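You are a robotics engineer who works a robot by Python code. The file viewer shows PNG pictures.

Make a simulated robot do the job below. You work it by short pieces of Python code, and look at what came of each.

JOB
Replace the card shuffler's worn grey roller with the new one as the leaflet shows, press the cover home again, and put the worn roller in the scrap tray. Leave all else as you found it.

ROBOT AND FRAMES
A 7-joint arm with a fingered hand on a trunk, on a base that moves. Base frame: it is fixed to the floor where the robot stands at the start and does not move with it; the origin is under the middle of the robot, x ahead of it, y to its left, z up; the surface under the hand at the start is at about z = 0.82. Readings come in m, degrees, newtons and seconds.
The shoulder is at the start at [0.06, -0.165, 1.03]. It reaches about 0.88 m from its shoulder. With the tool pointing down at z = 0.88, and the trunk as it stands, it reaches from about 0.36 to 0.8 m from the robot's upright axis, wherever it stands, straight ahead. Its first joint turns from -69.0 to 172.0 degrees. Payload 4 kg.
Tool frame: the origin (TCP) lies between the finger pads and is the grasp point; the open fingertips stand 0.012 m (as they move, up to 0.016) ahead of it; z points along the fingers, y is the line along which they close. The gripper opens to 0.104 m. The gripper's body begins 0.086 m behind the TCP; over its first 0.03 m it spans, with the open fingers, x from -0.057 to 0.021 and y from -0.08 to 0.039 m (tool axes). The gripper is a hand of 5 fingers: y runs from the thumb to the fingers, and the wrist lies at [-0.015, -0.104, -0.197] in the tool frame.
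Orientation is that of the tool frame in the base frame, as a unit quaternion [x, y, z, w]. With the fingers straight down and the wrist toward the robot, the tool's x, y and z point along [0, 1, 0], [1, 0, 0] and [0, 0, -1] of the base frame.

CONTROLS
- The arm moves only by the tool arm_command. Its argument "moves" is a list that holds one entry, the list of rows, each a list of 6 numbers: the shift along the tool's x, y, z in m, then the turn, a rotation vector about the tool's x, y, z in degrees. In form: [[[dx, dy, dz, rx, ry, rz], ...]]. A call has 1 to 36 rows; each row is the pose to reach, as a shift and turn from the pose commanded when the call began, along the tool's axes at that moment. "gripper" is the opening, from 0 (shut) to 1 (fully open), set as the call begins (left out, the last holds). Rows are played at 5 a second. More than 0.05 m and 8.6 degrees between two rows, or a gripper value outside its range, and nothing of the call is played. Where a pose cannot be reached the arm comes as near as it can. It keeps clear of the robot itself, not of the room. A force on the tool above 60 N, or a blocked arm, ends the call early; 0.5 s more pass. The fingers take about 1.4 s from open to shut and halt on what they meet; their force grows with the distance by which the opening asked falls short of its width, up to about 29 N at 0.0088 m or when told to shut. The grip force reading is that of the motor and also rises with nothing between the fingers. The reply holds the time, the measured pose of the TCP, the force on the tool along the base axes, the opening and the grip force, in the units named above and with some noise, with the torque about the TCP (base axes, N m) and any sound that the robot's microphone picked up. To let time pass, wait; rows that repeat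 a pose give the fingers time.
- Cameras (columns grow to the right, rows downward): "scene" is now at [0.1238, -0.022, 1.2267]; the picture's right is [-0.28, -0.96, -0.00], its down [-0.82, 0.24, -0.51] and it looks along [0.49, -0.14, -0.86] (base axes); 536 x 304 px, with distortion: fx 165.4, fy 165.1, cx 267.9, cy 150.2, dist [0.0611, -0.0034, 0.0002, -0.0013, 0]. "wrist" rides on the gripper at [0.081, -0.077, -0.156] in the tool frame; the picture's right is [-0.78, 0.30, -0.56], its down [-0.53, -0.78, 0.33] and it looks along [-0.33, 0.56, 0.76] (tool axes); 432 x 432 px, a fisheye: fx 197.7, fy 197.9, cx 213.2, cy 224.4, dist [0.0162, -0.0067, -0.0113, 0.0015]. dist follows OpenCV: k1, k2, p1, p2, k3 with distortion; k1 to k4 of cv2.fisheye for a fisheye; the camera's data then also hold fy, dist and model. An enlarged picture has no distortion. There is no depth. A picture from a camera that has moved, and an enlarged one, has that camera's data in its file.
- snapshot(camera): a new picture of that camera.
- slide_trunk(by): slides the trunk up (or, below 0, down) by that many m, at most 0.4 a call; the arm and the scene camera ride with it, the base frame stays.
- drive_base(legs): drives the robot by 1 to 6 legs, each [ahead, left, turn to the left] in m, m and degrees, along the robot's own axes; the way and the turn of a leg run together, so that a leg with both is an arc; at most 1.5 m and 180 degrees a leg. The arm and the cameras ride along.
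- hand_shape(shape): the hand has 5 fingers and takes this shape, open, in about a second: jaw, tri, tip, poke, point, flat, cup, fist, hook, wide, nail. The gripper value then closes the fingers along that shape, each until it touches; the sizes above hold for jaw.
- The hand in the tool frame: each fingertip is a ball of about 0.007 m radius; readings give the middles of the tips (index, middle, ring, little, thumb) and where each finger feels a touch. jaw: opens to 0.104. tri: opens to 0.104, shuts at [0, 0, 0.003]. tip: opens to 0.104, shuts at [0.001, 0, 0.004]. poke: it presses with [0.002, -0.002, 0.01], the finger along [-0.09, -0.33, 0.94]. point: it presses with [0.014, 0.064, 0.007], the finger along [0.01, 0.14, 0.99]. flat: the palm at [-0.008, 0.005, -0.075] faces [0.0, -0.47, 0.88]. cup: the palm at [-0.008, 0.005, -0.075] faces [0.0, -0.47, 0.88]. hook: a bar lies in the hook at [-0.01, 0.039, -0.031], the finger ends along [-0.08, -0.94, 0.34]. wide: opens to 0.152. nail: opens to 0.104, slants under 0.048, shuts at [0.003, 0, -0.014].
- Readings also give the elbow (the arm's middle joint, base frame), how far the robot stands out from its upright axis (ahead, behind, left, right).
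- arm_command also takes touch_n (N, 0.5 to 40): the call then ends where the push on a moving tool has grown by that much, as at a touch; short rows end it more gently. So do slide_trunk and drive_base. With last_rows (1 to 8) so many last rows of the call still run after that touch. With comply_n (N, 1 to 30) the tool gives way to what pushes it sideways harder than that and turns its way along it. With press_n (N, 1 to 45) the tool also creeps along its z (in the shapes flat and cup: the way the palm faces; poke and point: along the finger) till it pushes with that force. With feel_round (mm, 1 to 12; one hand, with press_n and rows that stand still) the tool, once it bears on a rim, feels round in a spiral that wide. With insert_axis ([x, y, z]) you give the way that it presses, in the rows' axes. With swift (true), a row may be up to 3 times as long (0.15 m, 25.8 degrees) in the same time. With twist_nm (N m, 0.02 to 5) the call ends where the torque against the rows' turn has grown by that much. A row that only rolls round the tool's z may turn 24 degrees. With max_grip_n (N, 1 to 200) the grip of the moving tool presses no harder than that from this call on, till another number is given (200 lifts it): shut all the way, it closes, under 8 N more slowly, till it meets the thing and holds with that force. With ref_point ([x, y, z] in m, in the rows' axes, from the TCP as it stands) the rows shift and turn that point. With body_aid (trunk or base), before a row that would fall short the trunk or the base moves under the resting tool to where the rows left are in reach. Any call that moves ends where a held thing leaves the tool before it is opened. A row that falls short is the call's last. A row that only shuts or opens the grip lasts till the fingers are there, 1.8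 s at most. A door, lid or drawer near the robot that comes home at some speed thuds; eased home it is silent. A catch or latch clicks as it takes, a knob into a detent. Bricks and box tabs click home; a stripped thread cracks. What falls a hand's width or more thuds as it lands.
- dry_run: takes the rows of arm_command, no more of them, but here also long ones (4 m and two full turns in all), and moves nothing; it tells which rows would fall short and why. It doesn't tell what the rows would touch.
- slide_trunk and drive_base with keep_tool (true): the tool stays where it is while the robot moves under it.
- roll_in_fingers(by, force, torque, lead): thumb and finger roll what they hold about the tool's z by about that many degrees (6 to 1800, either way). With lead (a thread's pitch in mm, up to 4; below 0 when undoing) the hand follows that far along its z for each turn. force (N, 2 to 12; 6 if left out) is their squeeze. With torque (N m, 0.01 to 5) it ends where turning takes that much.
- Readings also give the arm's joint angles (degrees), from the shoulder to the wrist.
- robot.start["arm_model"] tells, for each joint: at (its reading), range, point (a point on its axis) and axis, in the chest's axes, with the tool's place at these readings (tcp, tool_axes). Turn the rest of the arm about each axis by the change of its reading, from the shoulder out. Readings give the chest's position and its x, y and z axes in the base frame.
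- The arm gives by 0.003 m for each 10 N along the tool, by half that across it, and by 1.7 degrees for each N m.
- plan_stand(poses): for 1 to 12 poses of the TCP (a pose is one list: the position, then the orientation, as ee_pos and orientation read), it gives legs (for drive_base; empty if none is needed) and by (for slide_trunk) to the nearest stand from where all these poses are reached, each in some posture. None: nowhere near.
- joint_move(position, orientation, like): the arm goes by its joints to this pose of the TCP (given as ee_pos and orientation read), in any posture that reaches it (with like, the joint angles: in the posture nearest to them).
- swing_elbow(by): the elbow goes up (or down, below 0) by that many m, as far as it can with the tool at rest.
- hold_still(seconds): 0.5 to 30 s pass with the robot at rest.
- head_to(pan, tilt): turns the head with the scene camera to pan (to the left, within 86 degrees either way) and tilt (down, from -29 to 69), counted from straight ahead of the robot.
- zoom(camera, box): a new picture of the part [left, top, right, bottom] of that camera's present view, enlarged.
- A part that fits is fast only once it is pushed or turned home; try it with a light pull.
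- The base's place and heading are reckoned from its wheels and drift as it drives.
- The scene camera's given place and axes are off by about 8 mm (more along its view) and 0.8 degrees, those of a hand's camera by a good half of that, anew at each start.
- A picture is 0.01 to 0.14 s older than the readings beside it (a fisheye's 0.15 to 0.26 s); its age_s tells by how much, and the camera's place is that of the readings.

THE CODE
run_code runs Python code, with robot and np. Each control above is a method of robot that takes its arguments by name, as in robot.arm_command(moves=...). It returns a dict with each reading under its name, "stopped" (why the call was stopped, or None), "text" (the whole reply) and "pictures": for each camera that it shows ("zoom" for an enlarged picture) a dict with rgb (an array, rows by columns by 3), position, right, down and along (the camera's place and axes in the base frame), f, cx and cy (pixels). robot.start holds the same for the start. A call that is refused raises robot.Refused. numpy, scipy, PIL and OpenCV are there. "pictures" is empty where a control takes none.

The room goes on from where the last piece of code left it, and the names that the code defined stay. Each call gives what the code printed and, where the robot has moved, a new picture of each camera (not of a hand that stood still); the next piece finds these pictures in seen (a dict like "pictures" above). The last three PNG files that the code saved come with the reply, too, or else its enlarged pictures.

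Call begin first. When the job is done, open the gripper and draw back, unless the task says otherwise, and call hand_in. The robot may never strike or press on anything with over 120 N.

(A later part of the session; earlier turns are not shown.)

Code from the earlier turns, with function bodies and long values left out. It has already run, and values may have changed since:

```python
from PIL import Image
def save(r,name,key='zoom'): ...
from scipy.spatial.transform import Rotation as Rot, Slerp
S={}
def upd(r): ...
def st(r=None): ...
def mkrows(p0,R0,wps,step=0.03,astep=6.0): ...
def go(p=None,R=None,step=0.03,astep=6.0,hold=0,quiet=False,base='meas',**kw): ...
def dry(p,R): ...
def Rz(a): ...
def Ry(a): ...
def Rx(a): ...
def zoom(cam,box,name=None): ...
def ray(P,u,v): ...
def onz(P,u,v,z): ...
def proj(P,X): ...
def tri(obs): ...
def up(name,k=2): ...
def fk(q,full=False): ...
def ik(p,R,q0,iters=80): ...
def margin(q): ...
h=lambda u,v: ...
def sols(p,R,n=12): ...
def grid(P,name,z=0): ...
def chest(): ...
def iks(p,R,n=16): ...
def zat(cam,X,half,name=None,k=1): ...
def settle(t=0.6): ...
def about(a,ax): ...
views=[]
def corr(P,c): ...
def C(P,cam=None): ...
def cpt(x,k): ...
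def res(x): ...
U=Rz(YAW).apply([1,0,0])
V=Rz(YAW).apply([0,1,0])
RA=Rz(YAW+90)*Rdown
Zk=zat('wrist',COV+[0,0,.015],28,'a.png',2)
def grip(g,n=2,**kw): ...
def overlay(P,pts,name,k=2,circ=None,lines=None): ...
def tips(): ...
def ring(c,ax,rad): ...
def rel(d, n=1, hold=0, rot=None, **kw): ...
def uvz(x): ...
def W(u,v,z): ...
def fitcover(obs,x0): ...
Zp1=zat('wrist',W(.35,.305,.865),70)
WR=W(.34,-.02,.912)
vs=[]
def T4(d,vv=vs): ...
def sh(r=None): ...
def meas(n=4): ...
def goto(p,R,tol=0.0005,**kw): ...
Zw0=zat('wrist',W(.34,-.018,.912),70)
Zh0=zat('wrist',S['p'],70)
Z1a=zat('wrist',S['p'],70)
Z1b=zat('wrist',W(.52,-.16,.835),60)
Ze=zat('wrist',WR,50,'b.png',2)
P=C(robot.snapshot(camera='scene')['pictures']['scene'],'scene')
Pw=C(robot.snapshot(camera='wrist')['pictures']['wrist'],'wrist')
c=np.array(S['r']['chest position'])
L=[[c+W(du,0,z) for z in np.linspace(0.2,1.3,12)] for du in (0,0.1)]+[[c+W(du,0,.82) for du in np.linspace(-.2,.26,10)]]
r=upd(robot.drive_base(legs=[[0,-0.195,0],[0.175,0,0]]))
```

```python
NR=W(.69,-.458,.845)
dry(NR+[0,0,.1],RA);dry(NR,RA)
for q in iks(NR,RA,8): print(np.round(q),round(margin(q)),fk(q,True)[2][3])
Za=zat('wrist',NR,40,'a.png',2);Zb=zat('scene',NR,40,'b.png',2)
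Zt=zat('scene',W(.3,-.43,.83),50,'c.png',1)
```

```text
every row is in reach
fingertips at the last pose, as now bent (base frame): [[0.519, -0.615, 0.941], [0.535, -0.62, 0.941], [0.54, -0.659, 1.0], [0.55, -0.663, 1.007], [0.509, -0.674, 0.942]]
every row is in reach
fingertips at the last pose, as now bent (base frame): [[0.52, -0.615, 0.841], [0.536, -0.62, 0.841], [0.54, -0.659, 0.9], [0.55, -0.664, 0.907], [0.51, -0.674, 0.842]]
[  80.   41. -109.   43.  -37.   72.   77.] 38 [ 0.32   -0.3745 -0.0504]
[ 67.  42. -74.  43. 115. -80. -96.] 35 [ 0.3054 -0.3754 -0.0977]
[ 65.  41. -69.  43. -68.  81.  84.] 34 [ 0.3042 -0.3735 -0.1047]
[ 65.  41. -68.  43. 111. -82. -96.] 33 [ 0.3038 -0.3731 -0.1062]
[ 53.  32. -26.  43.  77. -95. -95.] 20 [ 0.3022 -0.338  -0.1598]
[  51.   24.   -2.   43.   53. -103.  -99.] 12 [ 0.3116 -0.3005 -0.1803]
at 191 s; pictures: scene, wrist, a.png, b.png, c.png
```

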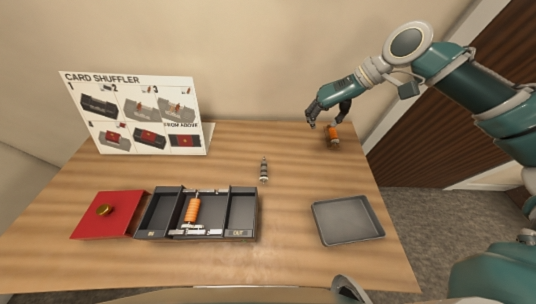

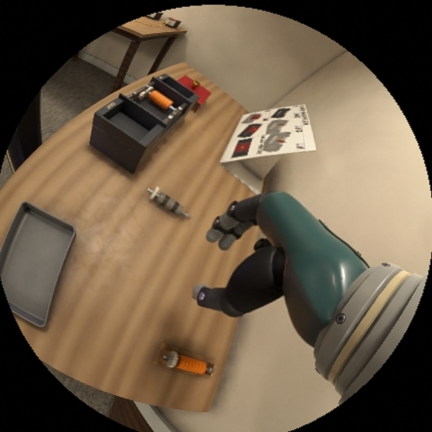

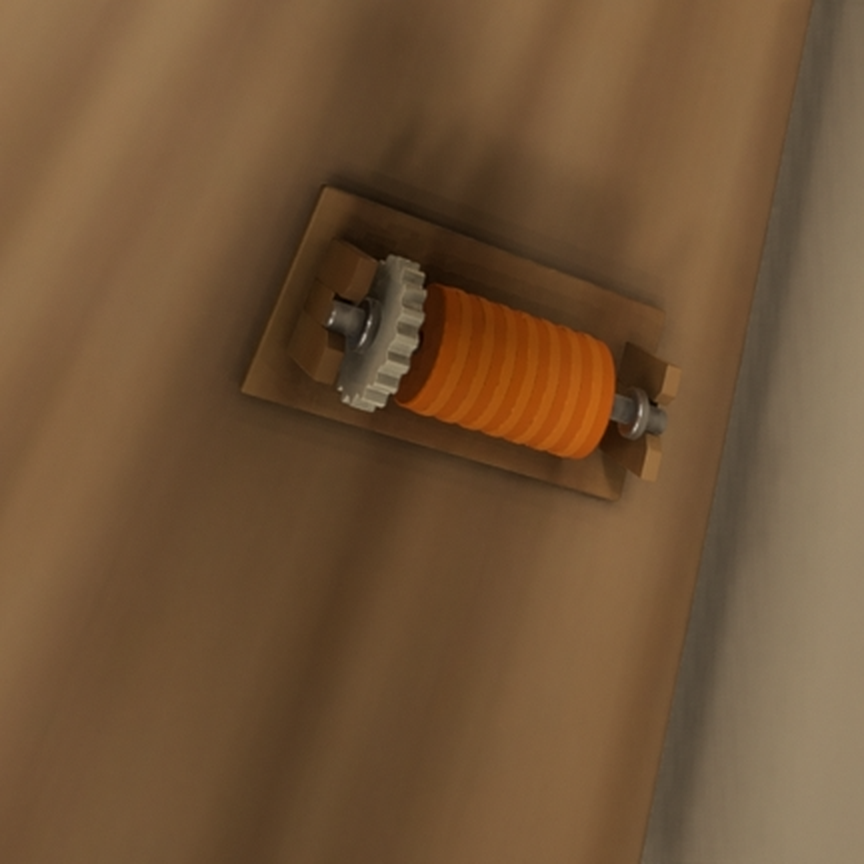

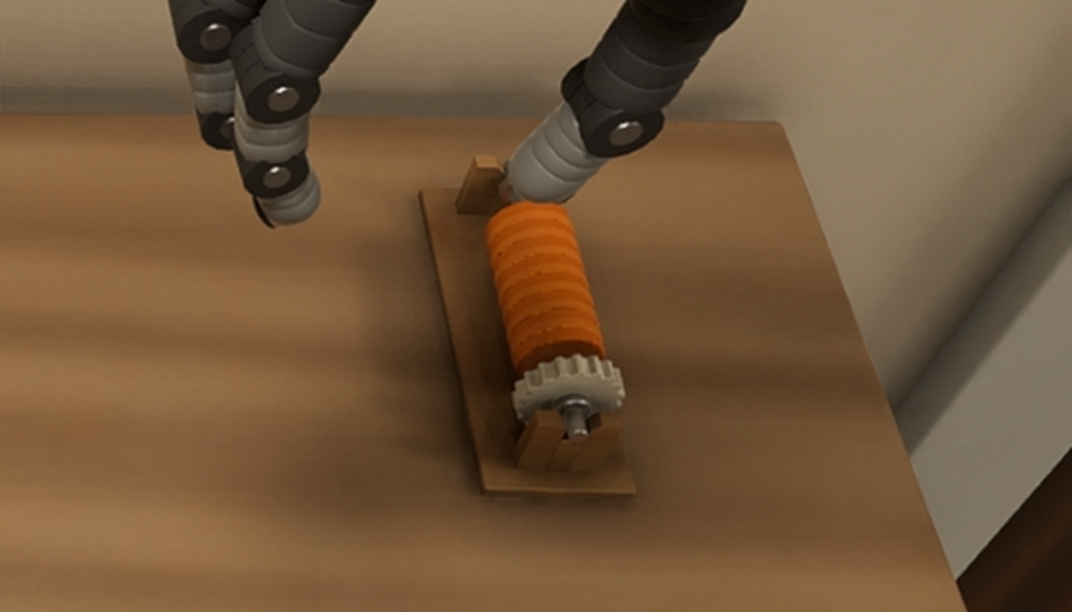

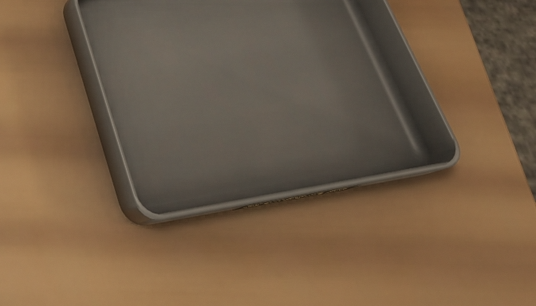

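```python
print(uvz(tri([(C(Za),*h(333,316)),(C(Zb),*h(578,434))])[0]))
vn=[]
for p,R in [(W(.69,-.45,.94),RA),(W(.71,-.40,.94),about(-20,U)*RA),(W(.71,-.45,.94),Rz(-30)*about(-12,U)*RA),(W(.68,-.49,.92),Rz(-8)*RA)]:
    go(p,R,quiet=True);settle();vn.append(zat('wrist',NR,50));st()
for i,n in enumerate('ab'):
    Image.fromarray(np.hstack([v['rgb'] for v in vn[2*i:2*i+2]])).save(n+'.png');up(n+'.png')
```

```text
[ 0.6425 -0.4637  0.8449]
t 193.8 stop: None | pos [0.5202, -0.637, 0.9418] q [0.154, 0.988, 0.0, -0.001] F [-1.4, -0.3, 0.0] M [0.03, -0.02, 0.0] open 0.0424 ff 0.0 J [73.9, 47.5, -72.0, 55.9, 114.3, -84.4, -84.6]
   > mean force: [-0.15, 0.21, 0.12]
t 196.1 stop: None | pos [0.5564, -0.5966, 0.938] q [0.151, 0.973, -0.171, -0.025] F [0.1, 0.0, -0.4] M [0.0, -0.01, -0.04] open 0.0424 ff 0.0 J [79.9, 38.8, -80.1, 61.2, 97.0, -82.5, -68.6]
   > mean force: [0.02, 0.02, -0.11]
t 199.1 stop: None | pos [0.5403, -0.6436, 0.9398] q [0.4, 0.911, -0.094, -0.04] F [-0.5, 0.1, -0.6] M [-0.02, 0.0, 0.0] open 0.0424 ff 0.0 J [76.7, 49.3, -77.0, 66.1, 98.6, -71.0, -46.6]
   > mean force: [-0.13, 0.13, -0.04]
t 201.2 stop: None | pos [0.4993, -0.673, 0.9204] q [0.222, 0.975, -0.001, -0.002] F [-1.0, 0.5, 0.7] M [-0.01, 0.0, -0.06] open 0.0424 ff 0.0 J [69.4, 51.9, -68.9, 56.6, 113.4, -80.5, -82.6]
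   > mean force: [-0.29, 0.18, 0.07]
at 201 s; pictures: scene, wrist, a.png, b.png
```

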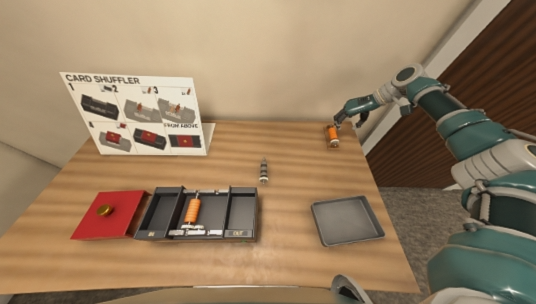

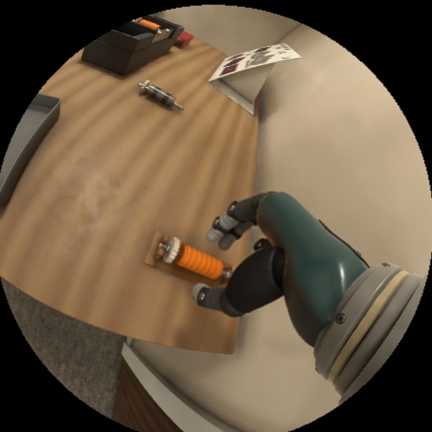

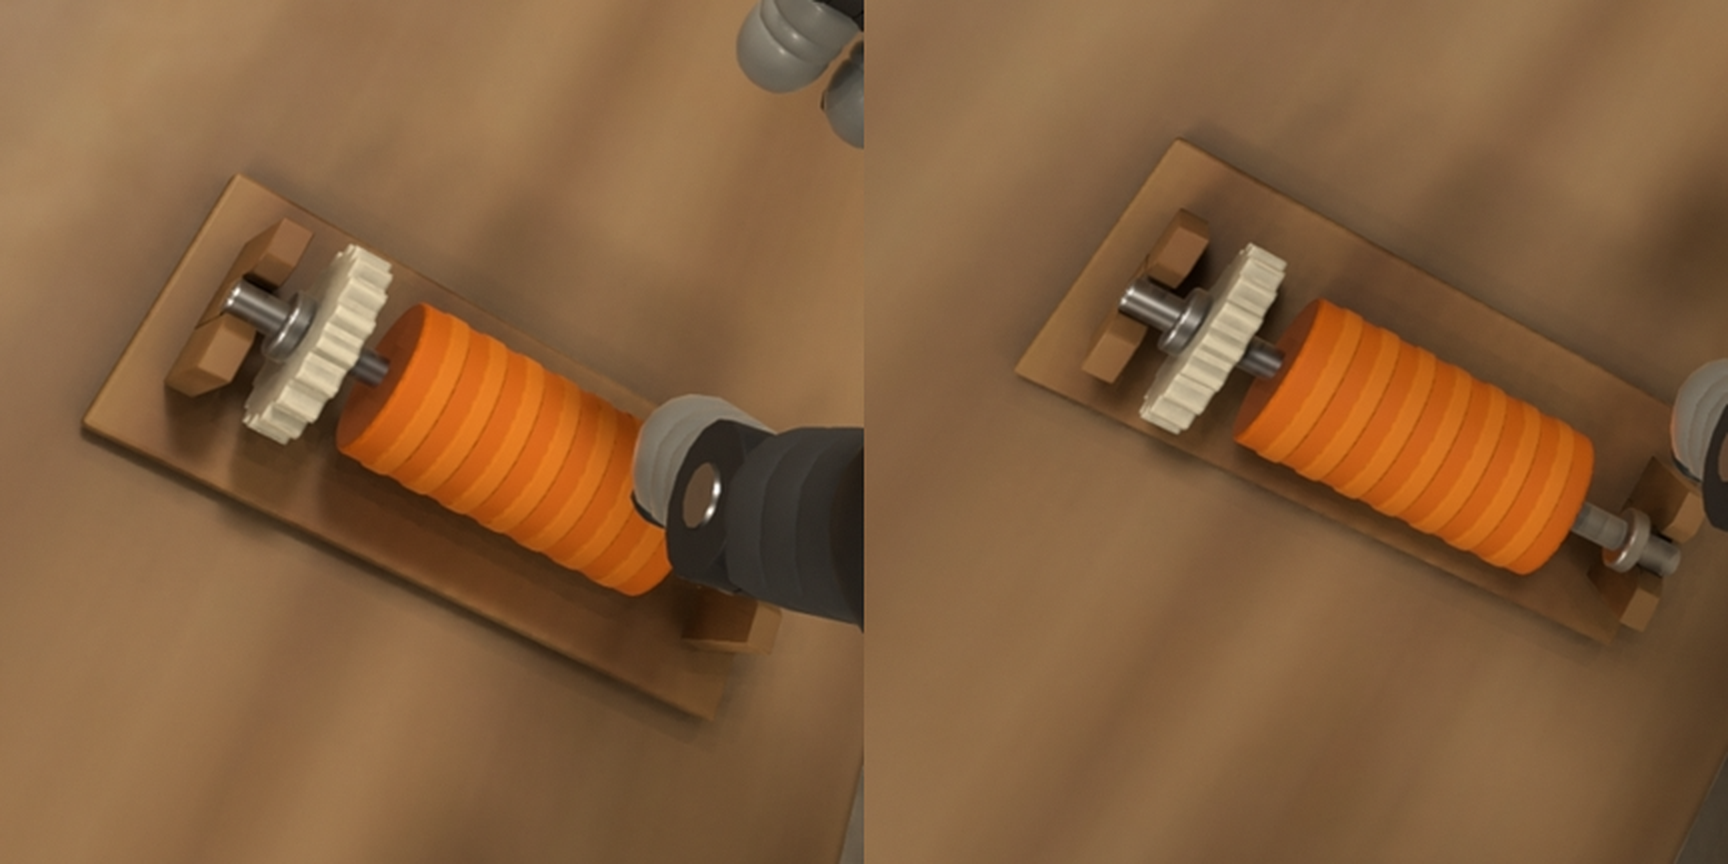

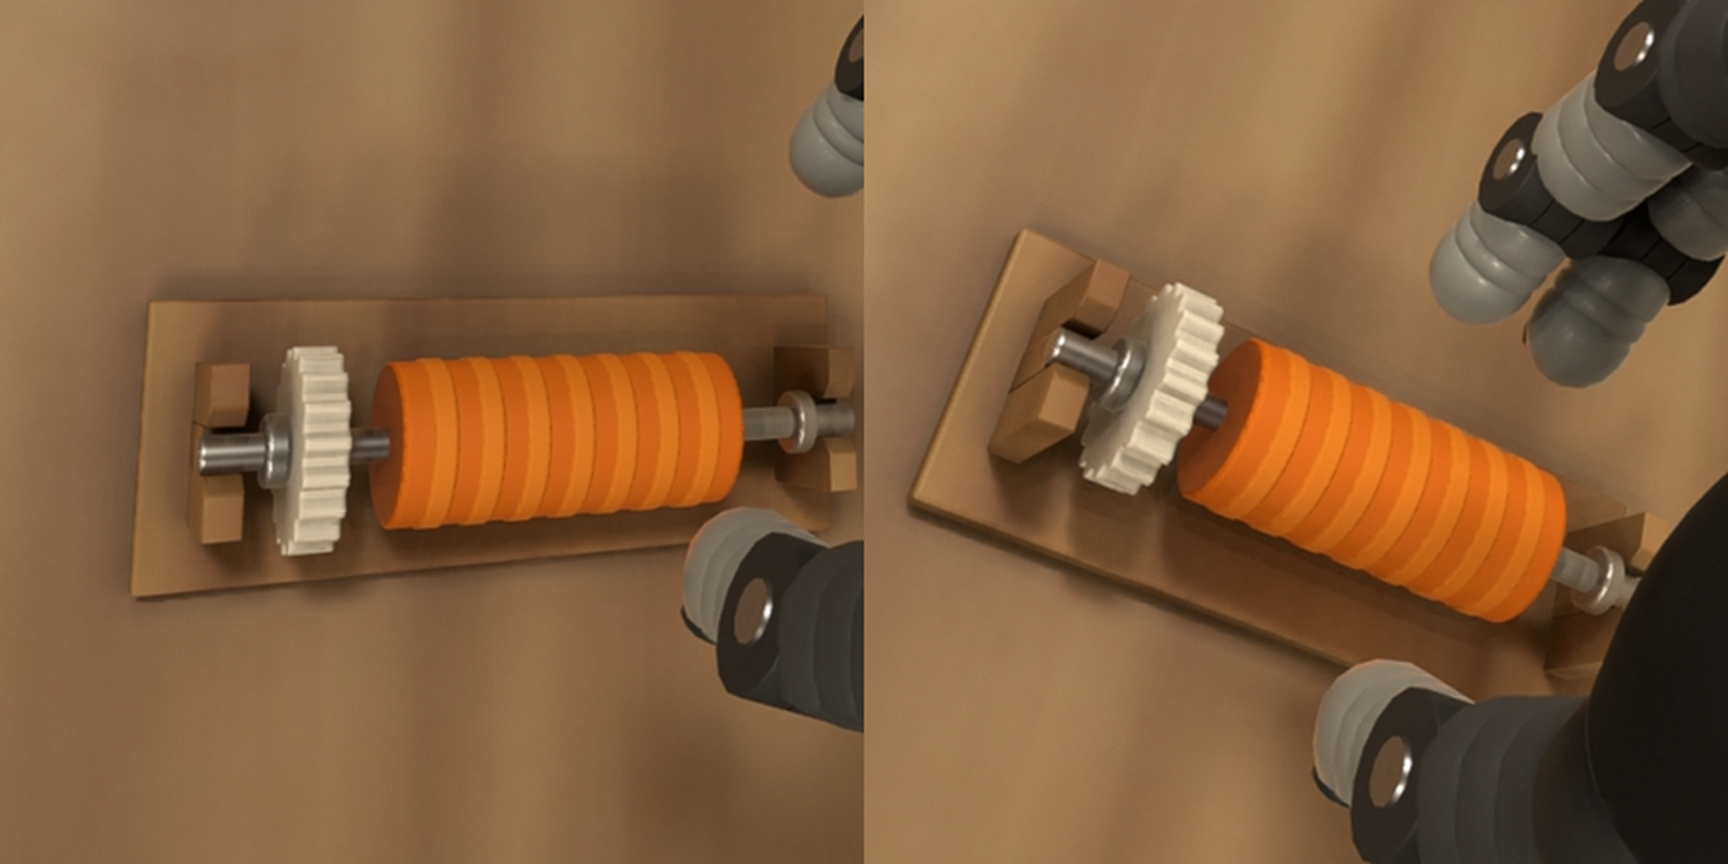

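```python
FN={'fend':{0:(233,296),1:(1128,295),2:(203,453),3:(1058,345)},'fcollar':{0:(287,327),1:(1186,322),2:(272,451),3:(1121,374)},
'rub_f':{0:(382,375),1:(1277,366),2:(387,445),3:(1220,416)},'rcollar':{1:(1627,541),2:(798,421),3:(1598,580)},
'plateFL':{0:(238,175),1:(1179,139),2:(150,302),3:(1024,231)},'plateFR':{0:(83,425),1:(1016,372),2:(133,595),3:(911,497)}}
RES={}
for k,d in FN.items(): RES[k],e=T4(d,vn);print(k,RES[k],e)
def roller_lines(c,ax):
    L=[]
    for s,rad in [(-.061,.0027),(-.0495,.0055),(-.0478,.0165),(-.040,.0165),(-.0307,.0135),(.0333,.0135),(.0495,.0055),(.061,.0027)]:
        L.append(ring(c+s*ax,ax,rad))
    L.append([c-.061*ax,c+.061*ax]);return L
a=W(*RES['fcollar']);b=W(*RES['rcollar']);NC=(a+b)/2;NA=(b-a);NA[2]=0;NA/=np.linalg.norm(NA)
print(uvz(NC),np.degrees(np.arctan2(NA@V,NA@U)))
overlay(C(vn[2]),[],'a.png',2,None,roller_lines(NC,NA))
overlay(C(vn[3]),[],'b.png',2,None,roller_lines(NC,NA))
```

```text
fend [ 0.6449 -0.4624  0.8459] [0.0008, 0.0005, 0.0007, 0.0004]
fcollar [ 0.6557 -0.4627  0.8452] [0.001, 0.0008, 0.0008, 0.0007]
rub_f [ 0.674  -0.463   0.8453] [0.0008, 0.0008, 0.0011, 0.0003]
rcollar [ 0.7542 -0.4648  0.8447] [0.0006, 0.0009, 0.0003]
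plateFL [ 0.638  -0.4371  0.8237] [0.0008, 0.0008, 0.0009, 0.0006]
plateFR [ 0.637  -0.4863  0.8238] [0.0008, 0.0007, 0.0009, 0.0001]
[ 0.705  -0.4637  0.8449] -1.1831798285085928
at 201 s; pictures: a.png, b.png
```

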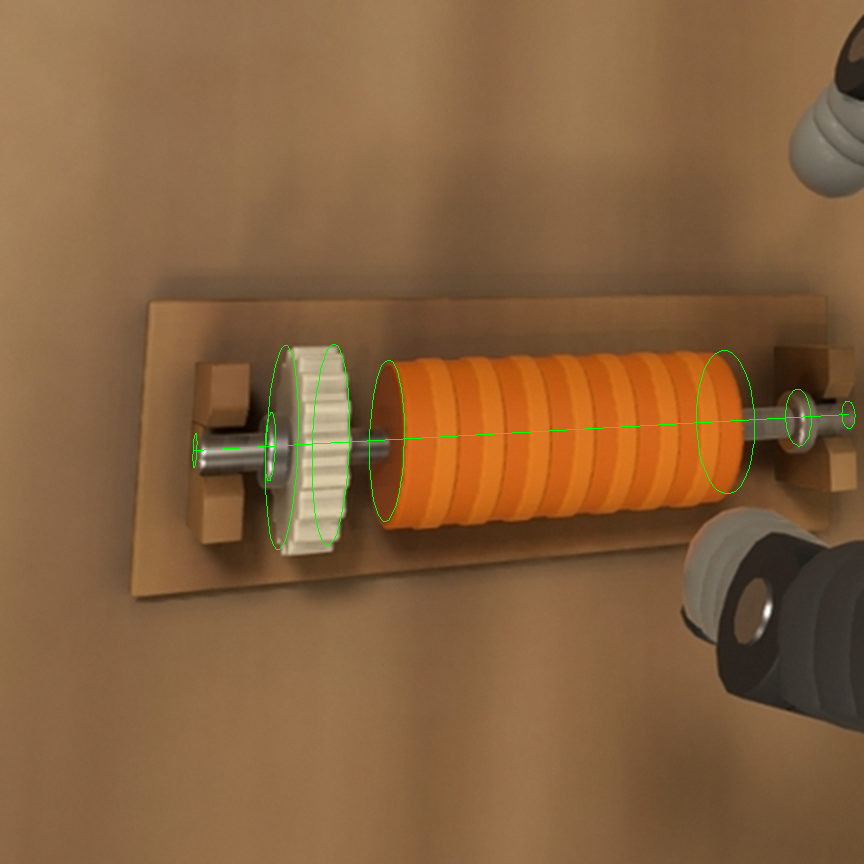

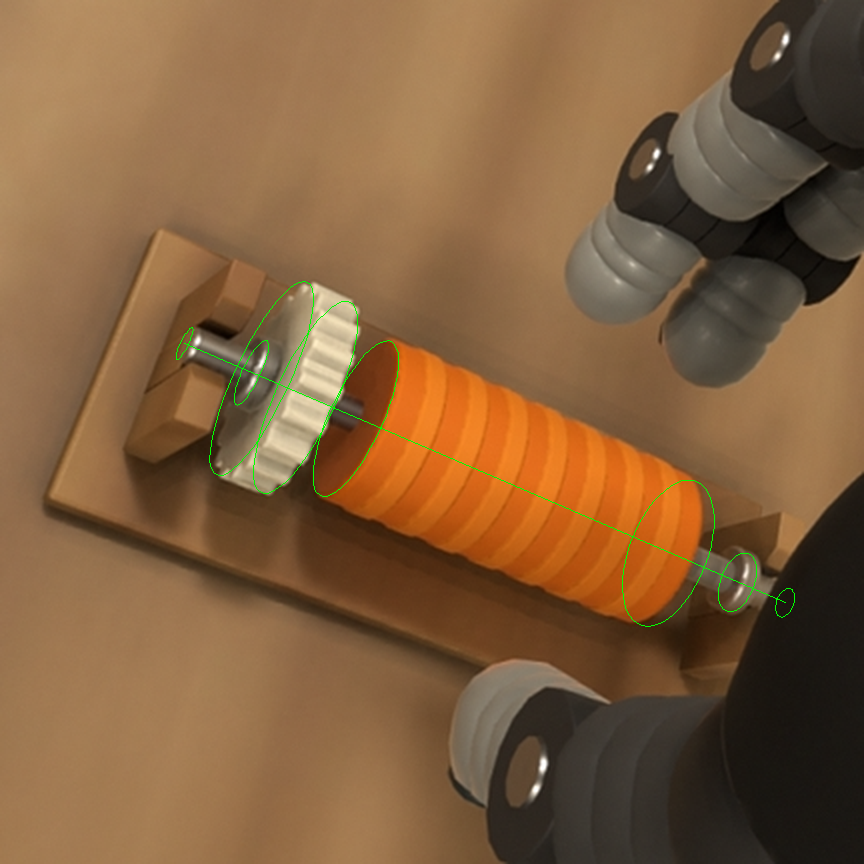

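```python
RN=Rz(-1.2)*RA
def goto(p,R,tol=0.0008,**kw):
    go(p,R,quiet=True,hold=1,**kw)
    for i in range(2):
        if S['r']['stopped'] or np.linalg.norm(S['p']-p)<tol: break
        go(p,R,quiet=True,hold=1,**kw)
    print('err mm',np.round(uvz(S['p']-p)*1000,1));sh()
goto(NC+[0,0,.045],RN)
goto(NC+[0,0,.0022],RN,step=0.003,touch_n=2.5)
Za=zat('wrist',S['p'],70,'a.png',2);Zb=zat('scene',S['p'],40,'b.png',2)
def intool(Z): 
    # camera data in the tool frame
    Q=dict(C(Z));Ri=Z['tR'].inv()
    Q['position']=Ri.apply(Q['position']-Z['tp'])
    for k in ('right','down','along'): Q[k]=Ri.apply(Q[k])
    return Q
print(intool(Za)['position'],intool(Zh0)['position'])
overlay(C(Za),[],'a.png',2,None,roller_lines(NC,NA))
```

```text
err mm [ 0.5 -1.3  2.1]
t 203.5 uvz [ 0.7055 -0.4651  0.892 ] rot [-0.3 -0.2 -1.2] F [-0.1 -0.4 -0.2] Fm  M [-0.05  0.02 -0.01] open 0.0424 ff 0.1
err mm [ 1.8 -1.8  0.8]
t 208.3 uvz [ 0.7068 -0.4655  0.8479] rot [-0.2 -0.  -1.1] F [-0.5 -0.3  0.3] Fm  M [0.   0.02 0.01] open 0.0424 ff 0.1
[ 0.0847 -0.0729 -0.1561] [ 0.0814 -0.0736 -0.1567]
at 208 s; pictures: scene, wrist, b.png, a.png
```

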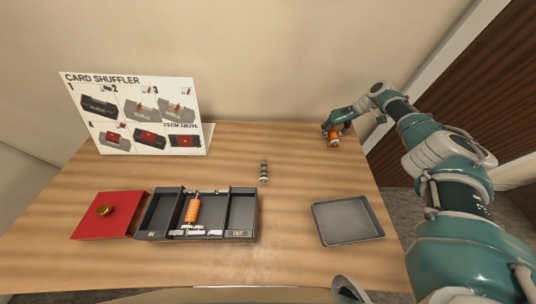

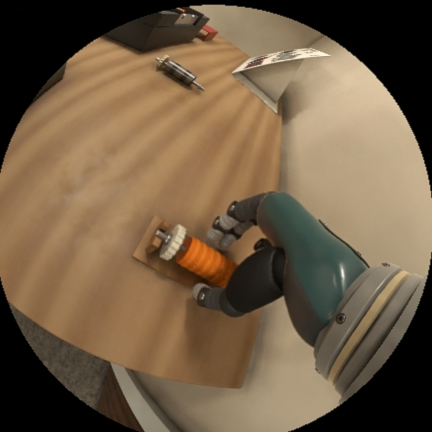

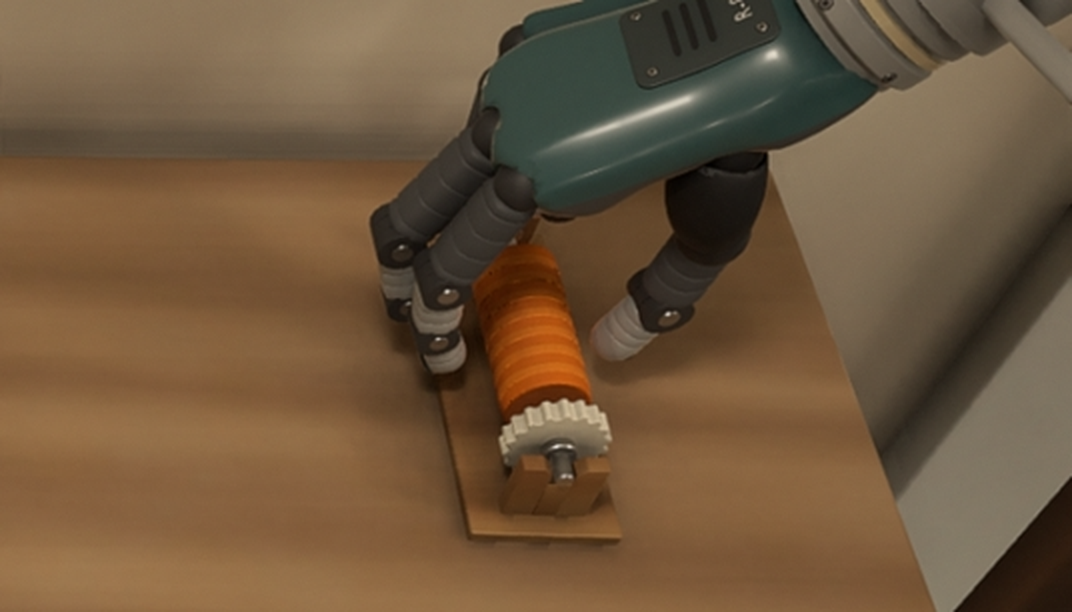

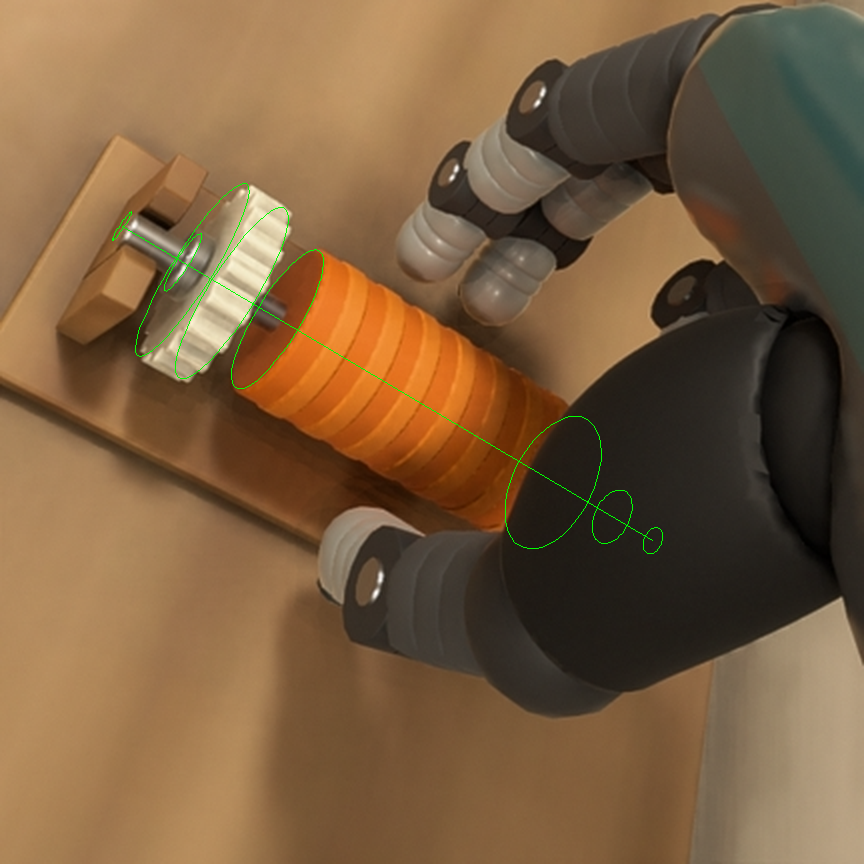

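```python
allv=views+vs+vn+[Zh0,Zw0,Ze,Z1a,Z1b,Za,Zp1,Zk]
D=np.array([Z['tR'].inv().apply(Z['position']-Z['tp']) for Z in allv]);print(D.mean(0),D.std(0))
def camR(P):
    M=np.array([P['right'],P['down'],P['along']],float).T;return Rot.from_matrix(M)
RR=Rot.concatenate([Z['tR'].inv()*camR(Z) for Z in allv]);RC=RR.mean();print(np.degrees((RC.inv()*RR).as_rotvec()).std(0))
PC=D.mean(0)
def campose(P=None):
    P=P or robot.snapshot(camera='wrist')['pictures']['wrist']
    R=camR(P)*RC.inv();return np.array(P['position'])-R.apply(PC),R
for i in range(6):
    r=rel([0,0,.001*(1 if i<3 else -1)],hold=1);print(uvz(S['p']),uvz(campose()[0]))
for i in range(3):
    settle();print('still',uvz(S['p']),uvz(campose()[0]))
```

```text
[ 0.0805 -0.0762 -0.1552] [0.001  0.0005 0.0009]
[0.0611 0.0771 0.0876]
[ 0.7053 -0.4639  0.8507] [ 0.7051 -0.464   0.8479]
[ 0.7064 -0.4632  0.8502] [ 0.706  -0.4637  0.85  ]
[ 0.7054 -0.4638  0.852 ] [ 0.7043 -0.4634  0.852 ]
[ 0.7059 -0.464   0.8504] [ 0.7049 -0.4645  0.8511]
[ 0.7056 -0.4629  0.8494] [ 0.7053 -0.4636  0.8481]
[ 0.7054 -0.4636  0.8461] [ 0.7041 -0.4627  0.8461]
still [ 0.7055 -0.4635  0.8461] [ 0.7042 -0.4625  0.8461]
still [ 0.7055 -0.4635  0.8461] [ 0.7042 -0.4625  0.8461]
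still [ 0.7055 -0.4635  0.8461] [ 0.7041 -0.4626  0.8461]
at 213 s; pictures: scene, wrist
```

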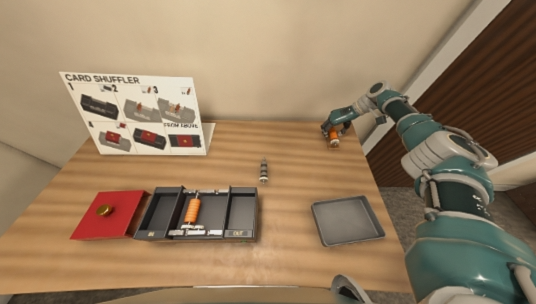

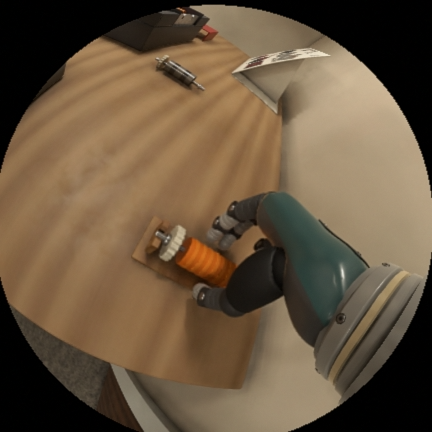

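```python
rel([0,0,-.0007],hold=1)
grip(0.31,2)
grip(0,4,max_grip_n=12);sh();print(S['r']['fingertips'])
for i in range(4):
    r=rel([0,0,.004],n=2,hold=2);sh()
    if r['stopped'] or abs(r['mean force'][2])>5: break
Za=zat('wrist',S['p'],70,'a.png',2);Zb=zat('scene',S['p'],40,'b.png',2)
```

```text
t 216.6 uvz [ 0.7054 -0.4643  0.8473] rot [-0.2 -0.  -1.1] F [-0.8  0.7 -0.1] Fm [0.1 0.1 0. ] M [0.   0.05 0.01] open 0.0229 ff 11.7
   > touch: [[0.0095, 0.0131, 0.005], [-0.009, 0.0144, 0.0041], -, -, [0.0, -0.0137, 0.0026]]
[[0.0092, 0.018, 0.0047], [-0.0091, 0.0181, 0.0033], [-0.0246, -0.0067, -0.0614], [-0.0359, -0.0074, -0.0669], [0.0007, -0.0194, 0.0031]]
t 217.6 uvz [ 0.7059 -0.4619  0.851 ] rot [-0.2 -0.  -1.1] F [-0.3  0.1 -0.3] Fm [-0.1 -0.1 -0.7] M [ 0.08 -0.01 -0.02] open 0.0228 ff 12.5
   > touch: [[0.0091, 0.013, 0.0044], [-0.0088, 0.014, 0.0044], -, -, [0.0005, -0.014, 0.0038]]
t 218.5 uvz [ 0.7048 -0.4626  0.8547] rot [-0.2 -0.1 -1.1] F [-0.3  0.1 -1.2] Fm [ 0.1 -0.2 -0.8] M [-0.01  0.01 -0.01] open 0.0228 ff 11.8
   > touch: [[0.0091, 0.0119, 0.004], [-0.0097, 0.0148, 0.0034], -, -, [-0.0001, -0.0144, 0.0027]]
t 219.4 uvz [ 0.7054 -0.4626  0.8596] rot [-0.2 -0.1 -1.1] F [-0.  -0.3 -1.3] Fm [-0.2 -0.5 -0.7] M [ 0.03 -0.04 -0.02] open 0.0228 ff 11.9
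   > touch: [[0.0094, 0.0134, 0.004], [-0.0088, 0.0126, 0.0038], -, -, [-0.0003, -0.0147, 0.0033]]
t 220.5 uvz [ 0.7044 -0.4636  0.8632] rot [-0.2 -0.1 -1.1] F [-0.6  0.  -1.3] Fm [ 0.3  0.1 -1.1] M [-0.   -0.03 -0.02] open 0.0228 ff 12.3
   > touch: [[0.0092, 0.0126, 0.0043], [-0.0084, 0.0143, 0.004], -, -, [0.0001, -0.0136, 0.0026]]
at 220 s; pictures: scene, wrist, a.png, b.png
```

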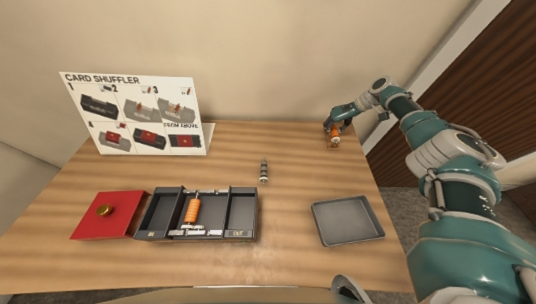

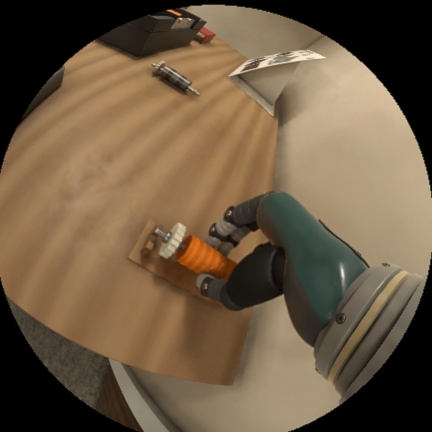

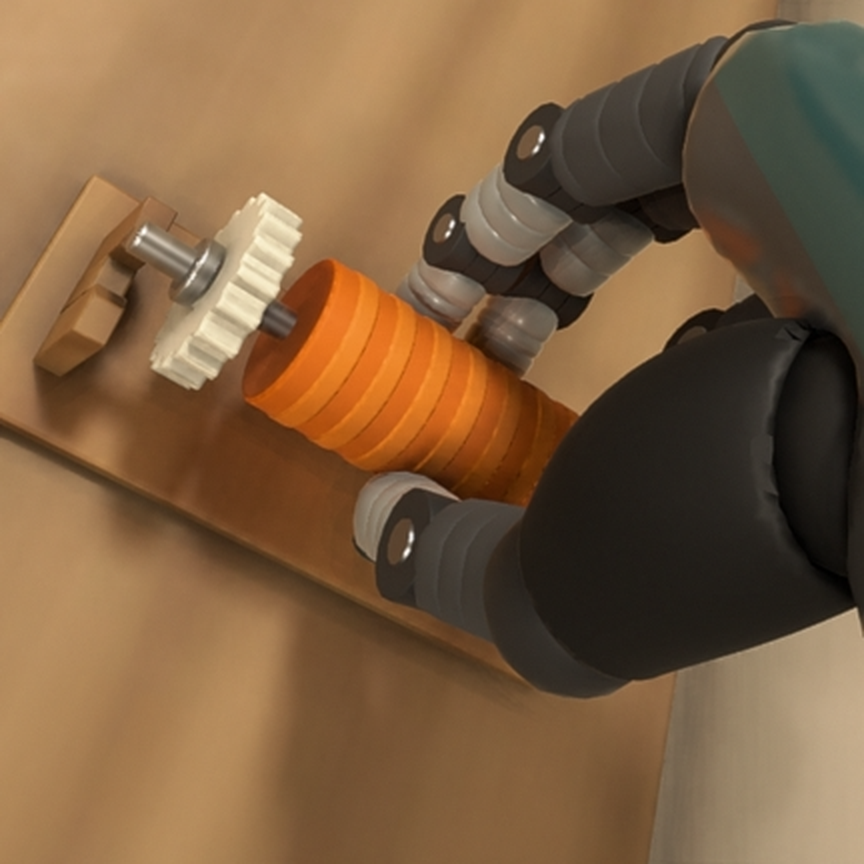

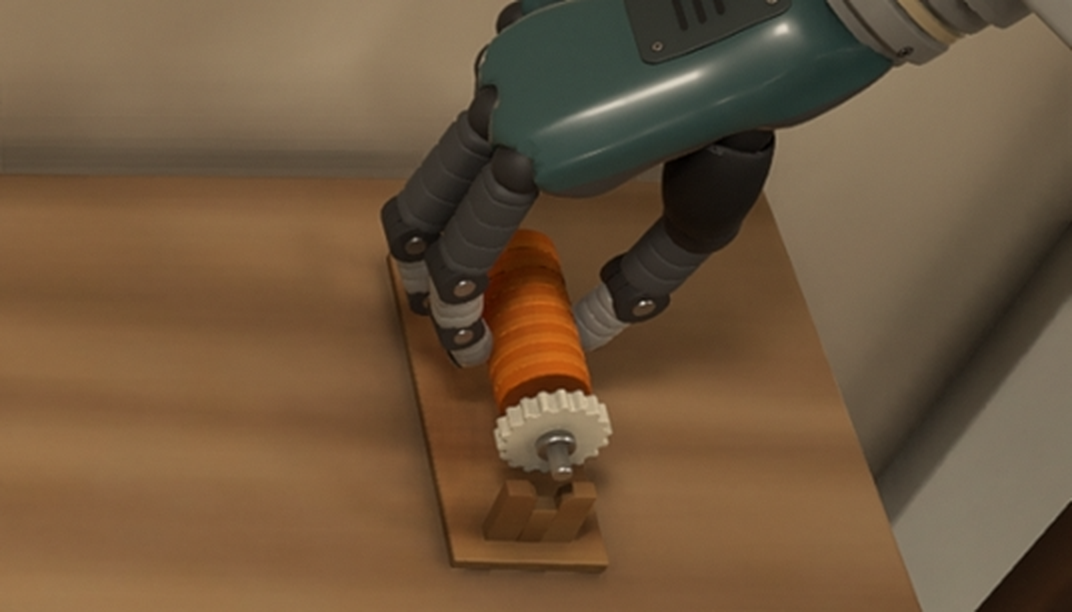

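```python
rel([0,0,.05],n=5)
go(W(.57,-.33,1.03),RA,step=0.02,quiet=True);sh()
r=upd(robot.drive_base(legs=[[-0.175,0,0],[0,0.175,0]]));sh();print(r['robot x, y, heading'],uvz(np.r_[r['robot x, y, heading'][:2],0]))
Za=zat('wrist',S['p'],70,'a.png',2)
```

```text
t 224.8 uvz [ 0.5702 -0.3297  1.0282] rot [ 0.  -0.2 -0.3] F [-0.8  0.7 -0.1] Fm  M [-0.01  0.03  0.  ] open 0.0228 ff 11.7
   > touch: [[0.0091, 0.0131, 0.0035], [-0.0092, 0.0134, 0.0038], -, -, [0.0002, -0.014, 0.0027]]
t 227.8 uvz [ 0.3911 -0.1546  1.0274] rot [-0.4  0.2 -0.2] F [-0.  -0.6 -1.4] Fm  M [-0.01  0.04 -0.03] open 0.0226 ff 12.3
   > touch: [[0.0097, 0.013, 0.0039], [-0.0091, 0.0137, 0.0041], -, -, [0.0004, -0.0134, 0.0036]]
[-0.0972, 0.0299, -16.4] [-0.1017 -0.0009  0.    ]
at 228 s; pictures: scene, wrist, a.png
```

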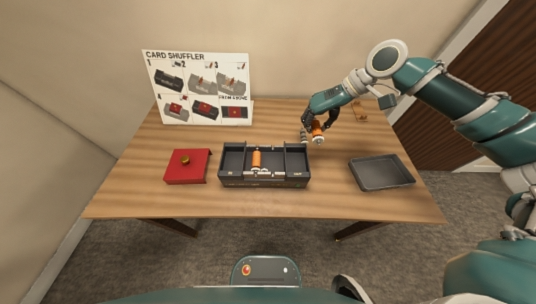

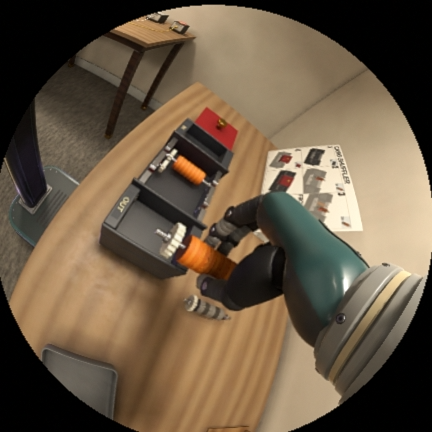

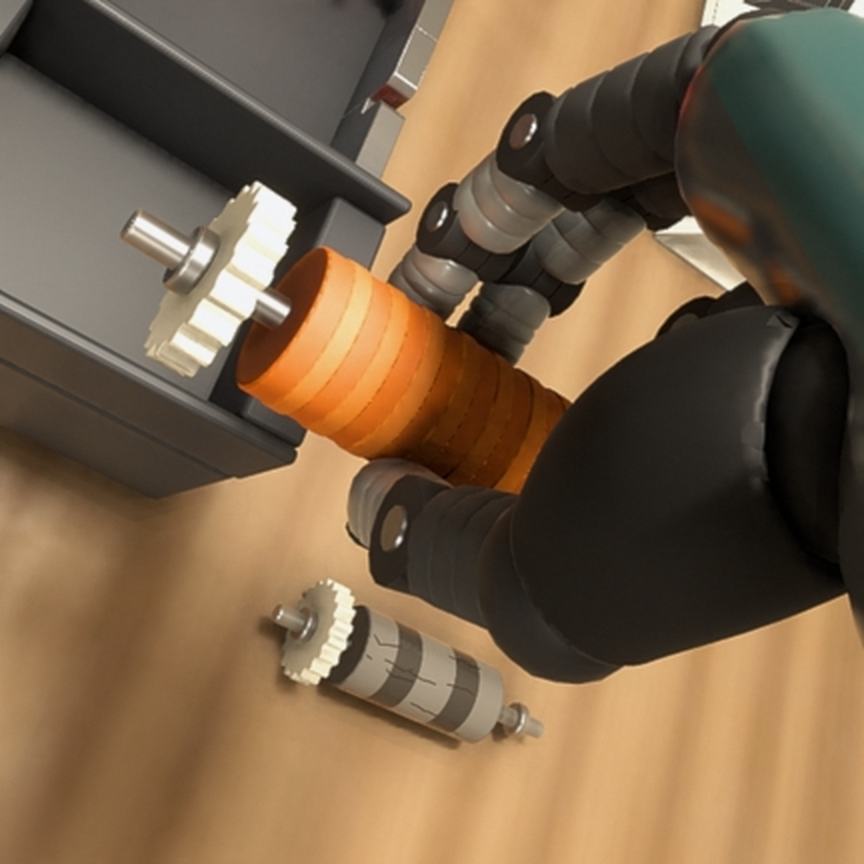

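```python
Zin=Za
hv=[]
for p,R in [(W(.36,-.05,1.08),RA),(W(.38,-.05,1.10),Rz(-55)*RA),(W(.38,-.02,1.10),Rz(-40)*about(35,U)*RA),(W(.36,-.05,1.08),about(25,V)*RA)]:
    go(p,R,quiet=True,astep=4);settle();hv.append(zat('scene',S['p'],48));st()
go(W(.36,-.05,1.06),RA,quiet=True,astep=4);settle()
Image.fromarray(np.vstack([np.hstack([v['rgb'] for v in hv[:2]]),np.hstack([v['rgb'] for v in hv[2:]])])).save('a.png');up('a.png')
Zin2=zat('wrist',S['p'],70,'b.png',2)
```

```text
t 230.6 stop: None | pos [0.3268, -0.1582, 1.0776] q [0.156, 0.988, 0.0, -0.001] F [0.5, 0.6, -0.8] M [0.01, -0.03, 0.03] open 0.0226 ff 12.6 J [83.0, 49.7, -70.6, 109.3, 108.5, -72.5, -30.3]
   > mean force: [-0.43, -0.17, -0.97]
   > touch: [[0.0088, 0.0126, 0.0041], [-0.009, 0.0125, 0.0038], -, -, [-0.0004, -0.0141, 0.0025]]
t 234.5 stop: None | pos [0.3482, -0.1616, 1.1017] q [0.59, 0.807, 0.0, 0.002] F [0.5, 0.4, -1.0] M [0.03, 0.02, -0.04] open 0.0226 ff 12.3 J [88.6, 50.4, -74.1, 123.1, 73.8, -73.9, 39.6]
   > mean force: [-0.15, 0.23, -1.11]
   > touch: [[0.0084, 0.0124, 0.0039], [-0.0092, 0.013, 0.0046], -, -, [0.0005, -0.0144, 0.0032]]
t 237.5 stop: None | pos [0.358, -0.1353, 1.1003] q [0.459, 0.836, 0.264, 0.144] F [0.5, -0.2, 0.0] M [-0.02, 0.01, 0.03] open 0.0221 ff 12.4 J [67.1, 64.9, -69.5, 132.7, 48.6, -29.2, 35.7]
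   > mean force: [0.24, 0.04, -0.91]
   > touch: [[0.008, 0.0131, 0.004], [-0.0082, 0.0132, 0.0044], -, -, [0.0002, -0.0134, 0.0034]]
t 241.7 stop: None | pos [0.3268, -0.1557, 1.0801] q [0.153, 0.964, 0.034, -0.213] F [0.6, 0.3, -1.0] M [-0.02, -0.01, -0.02] open 0.0232 ff 11.9 J [87.6, 42.8, -80.9, 91.4, 128.9, -81.6, -32.1]
   > mean force: [-0.06, -0.19, -0.85]
   > touch: [[0.0084, 0.012, 0.0029], [-0.0084, 0.013, 0.0043], -, -, [-0.0013, -0.0149, 0.0036]]
at 244 s; pictures: scene, wrist, b.png
```

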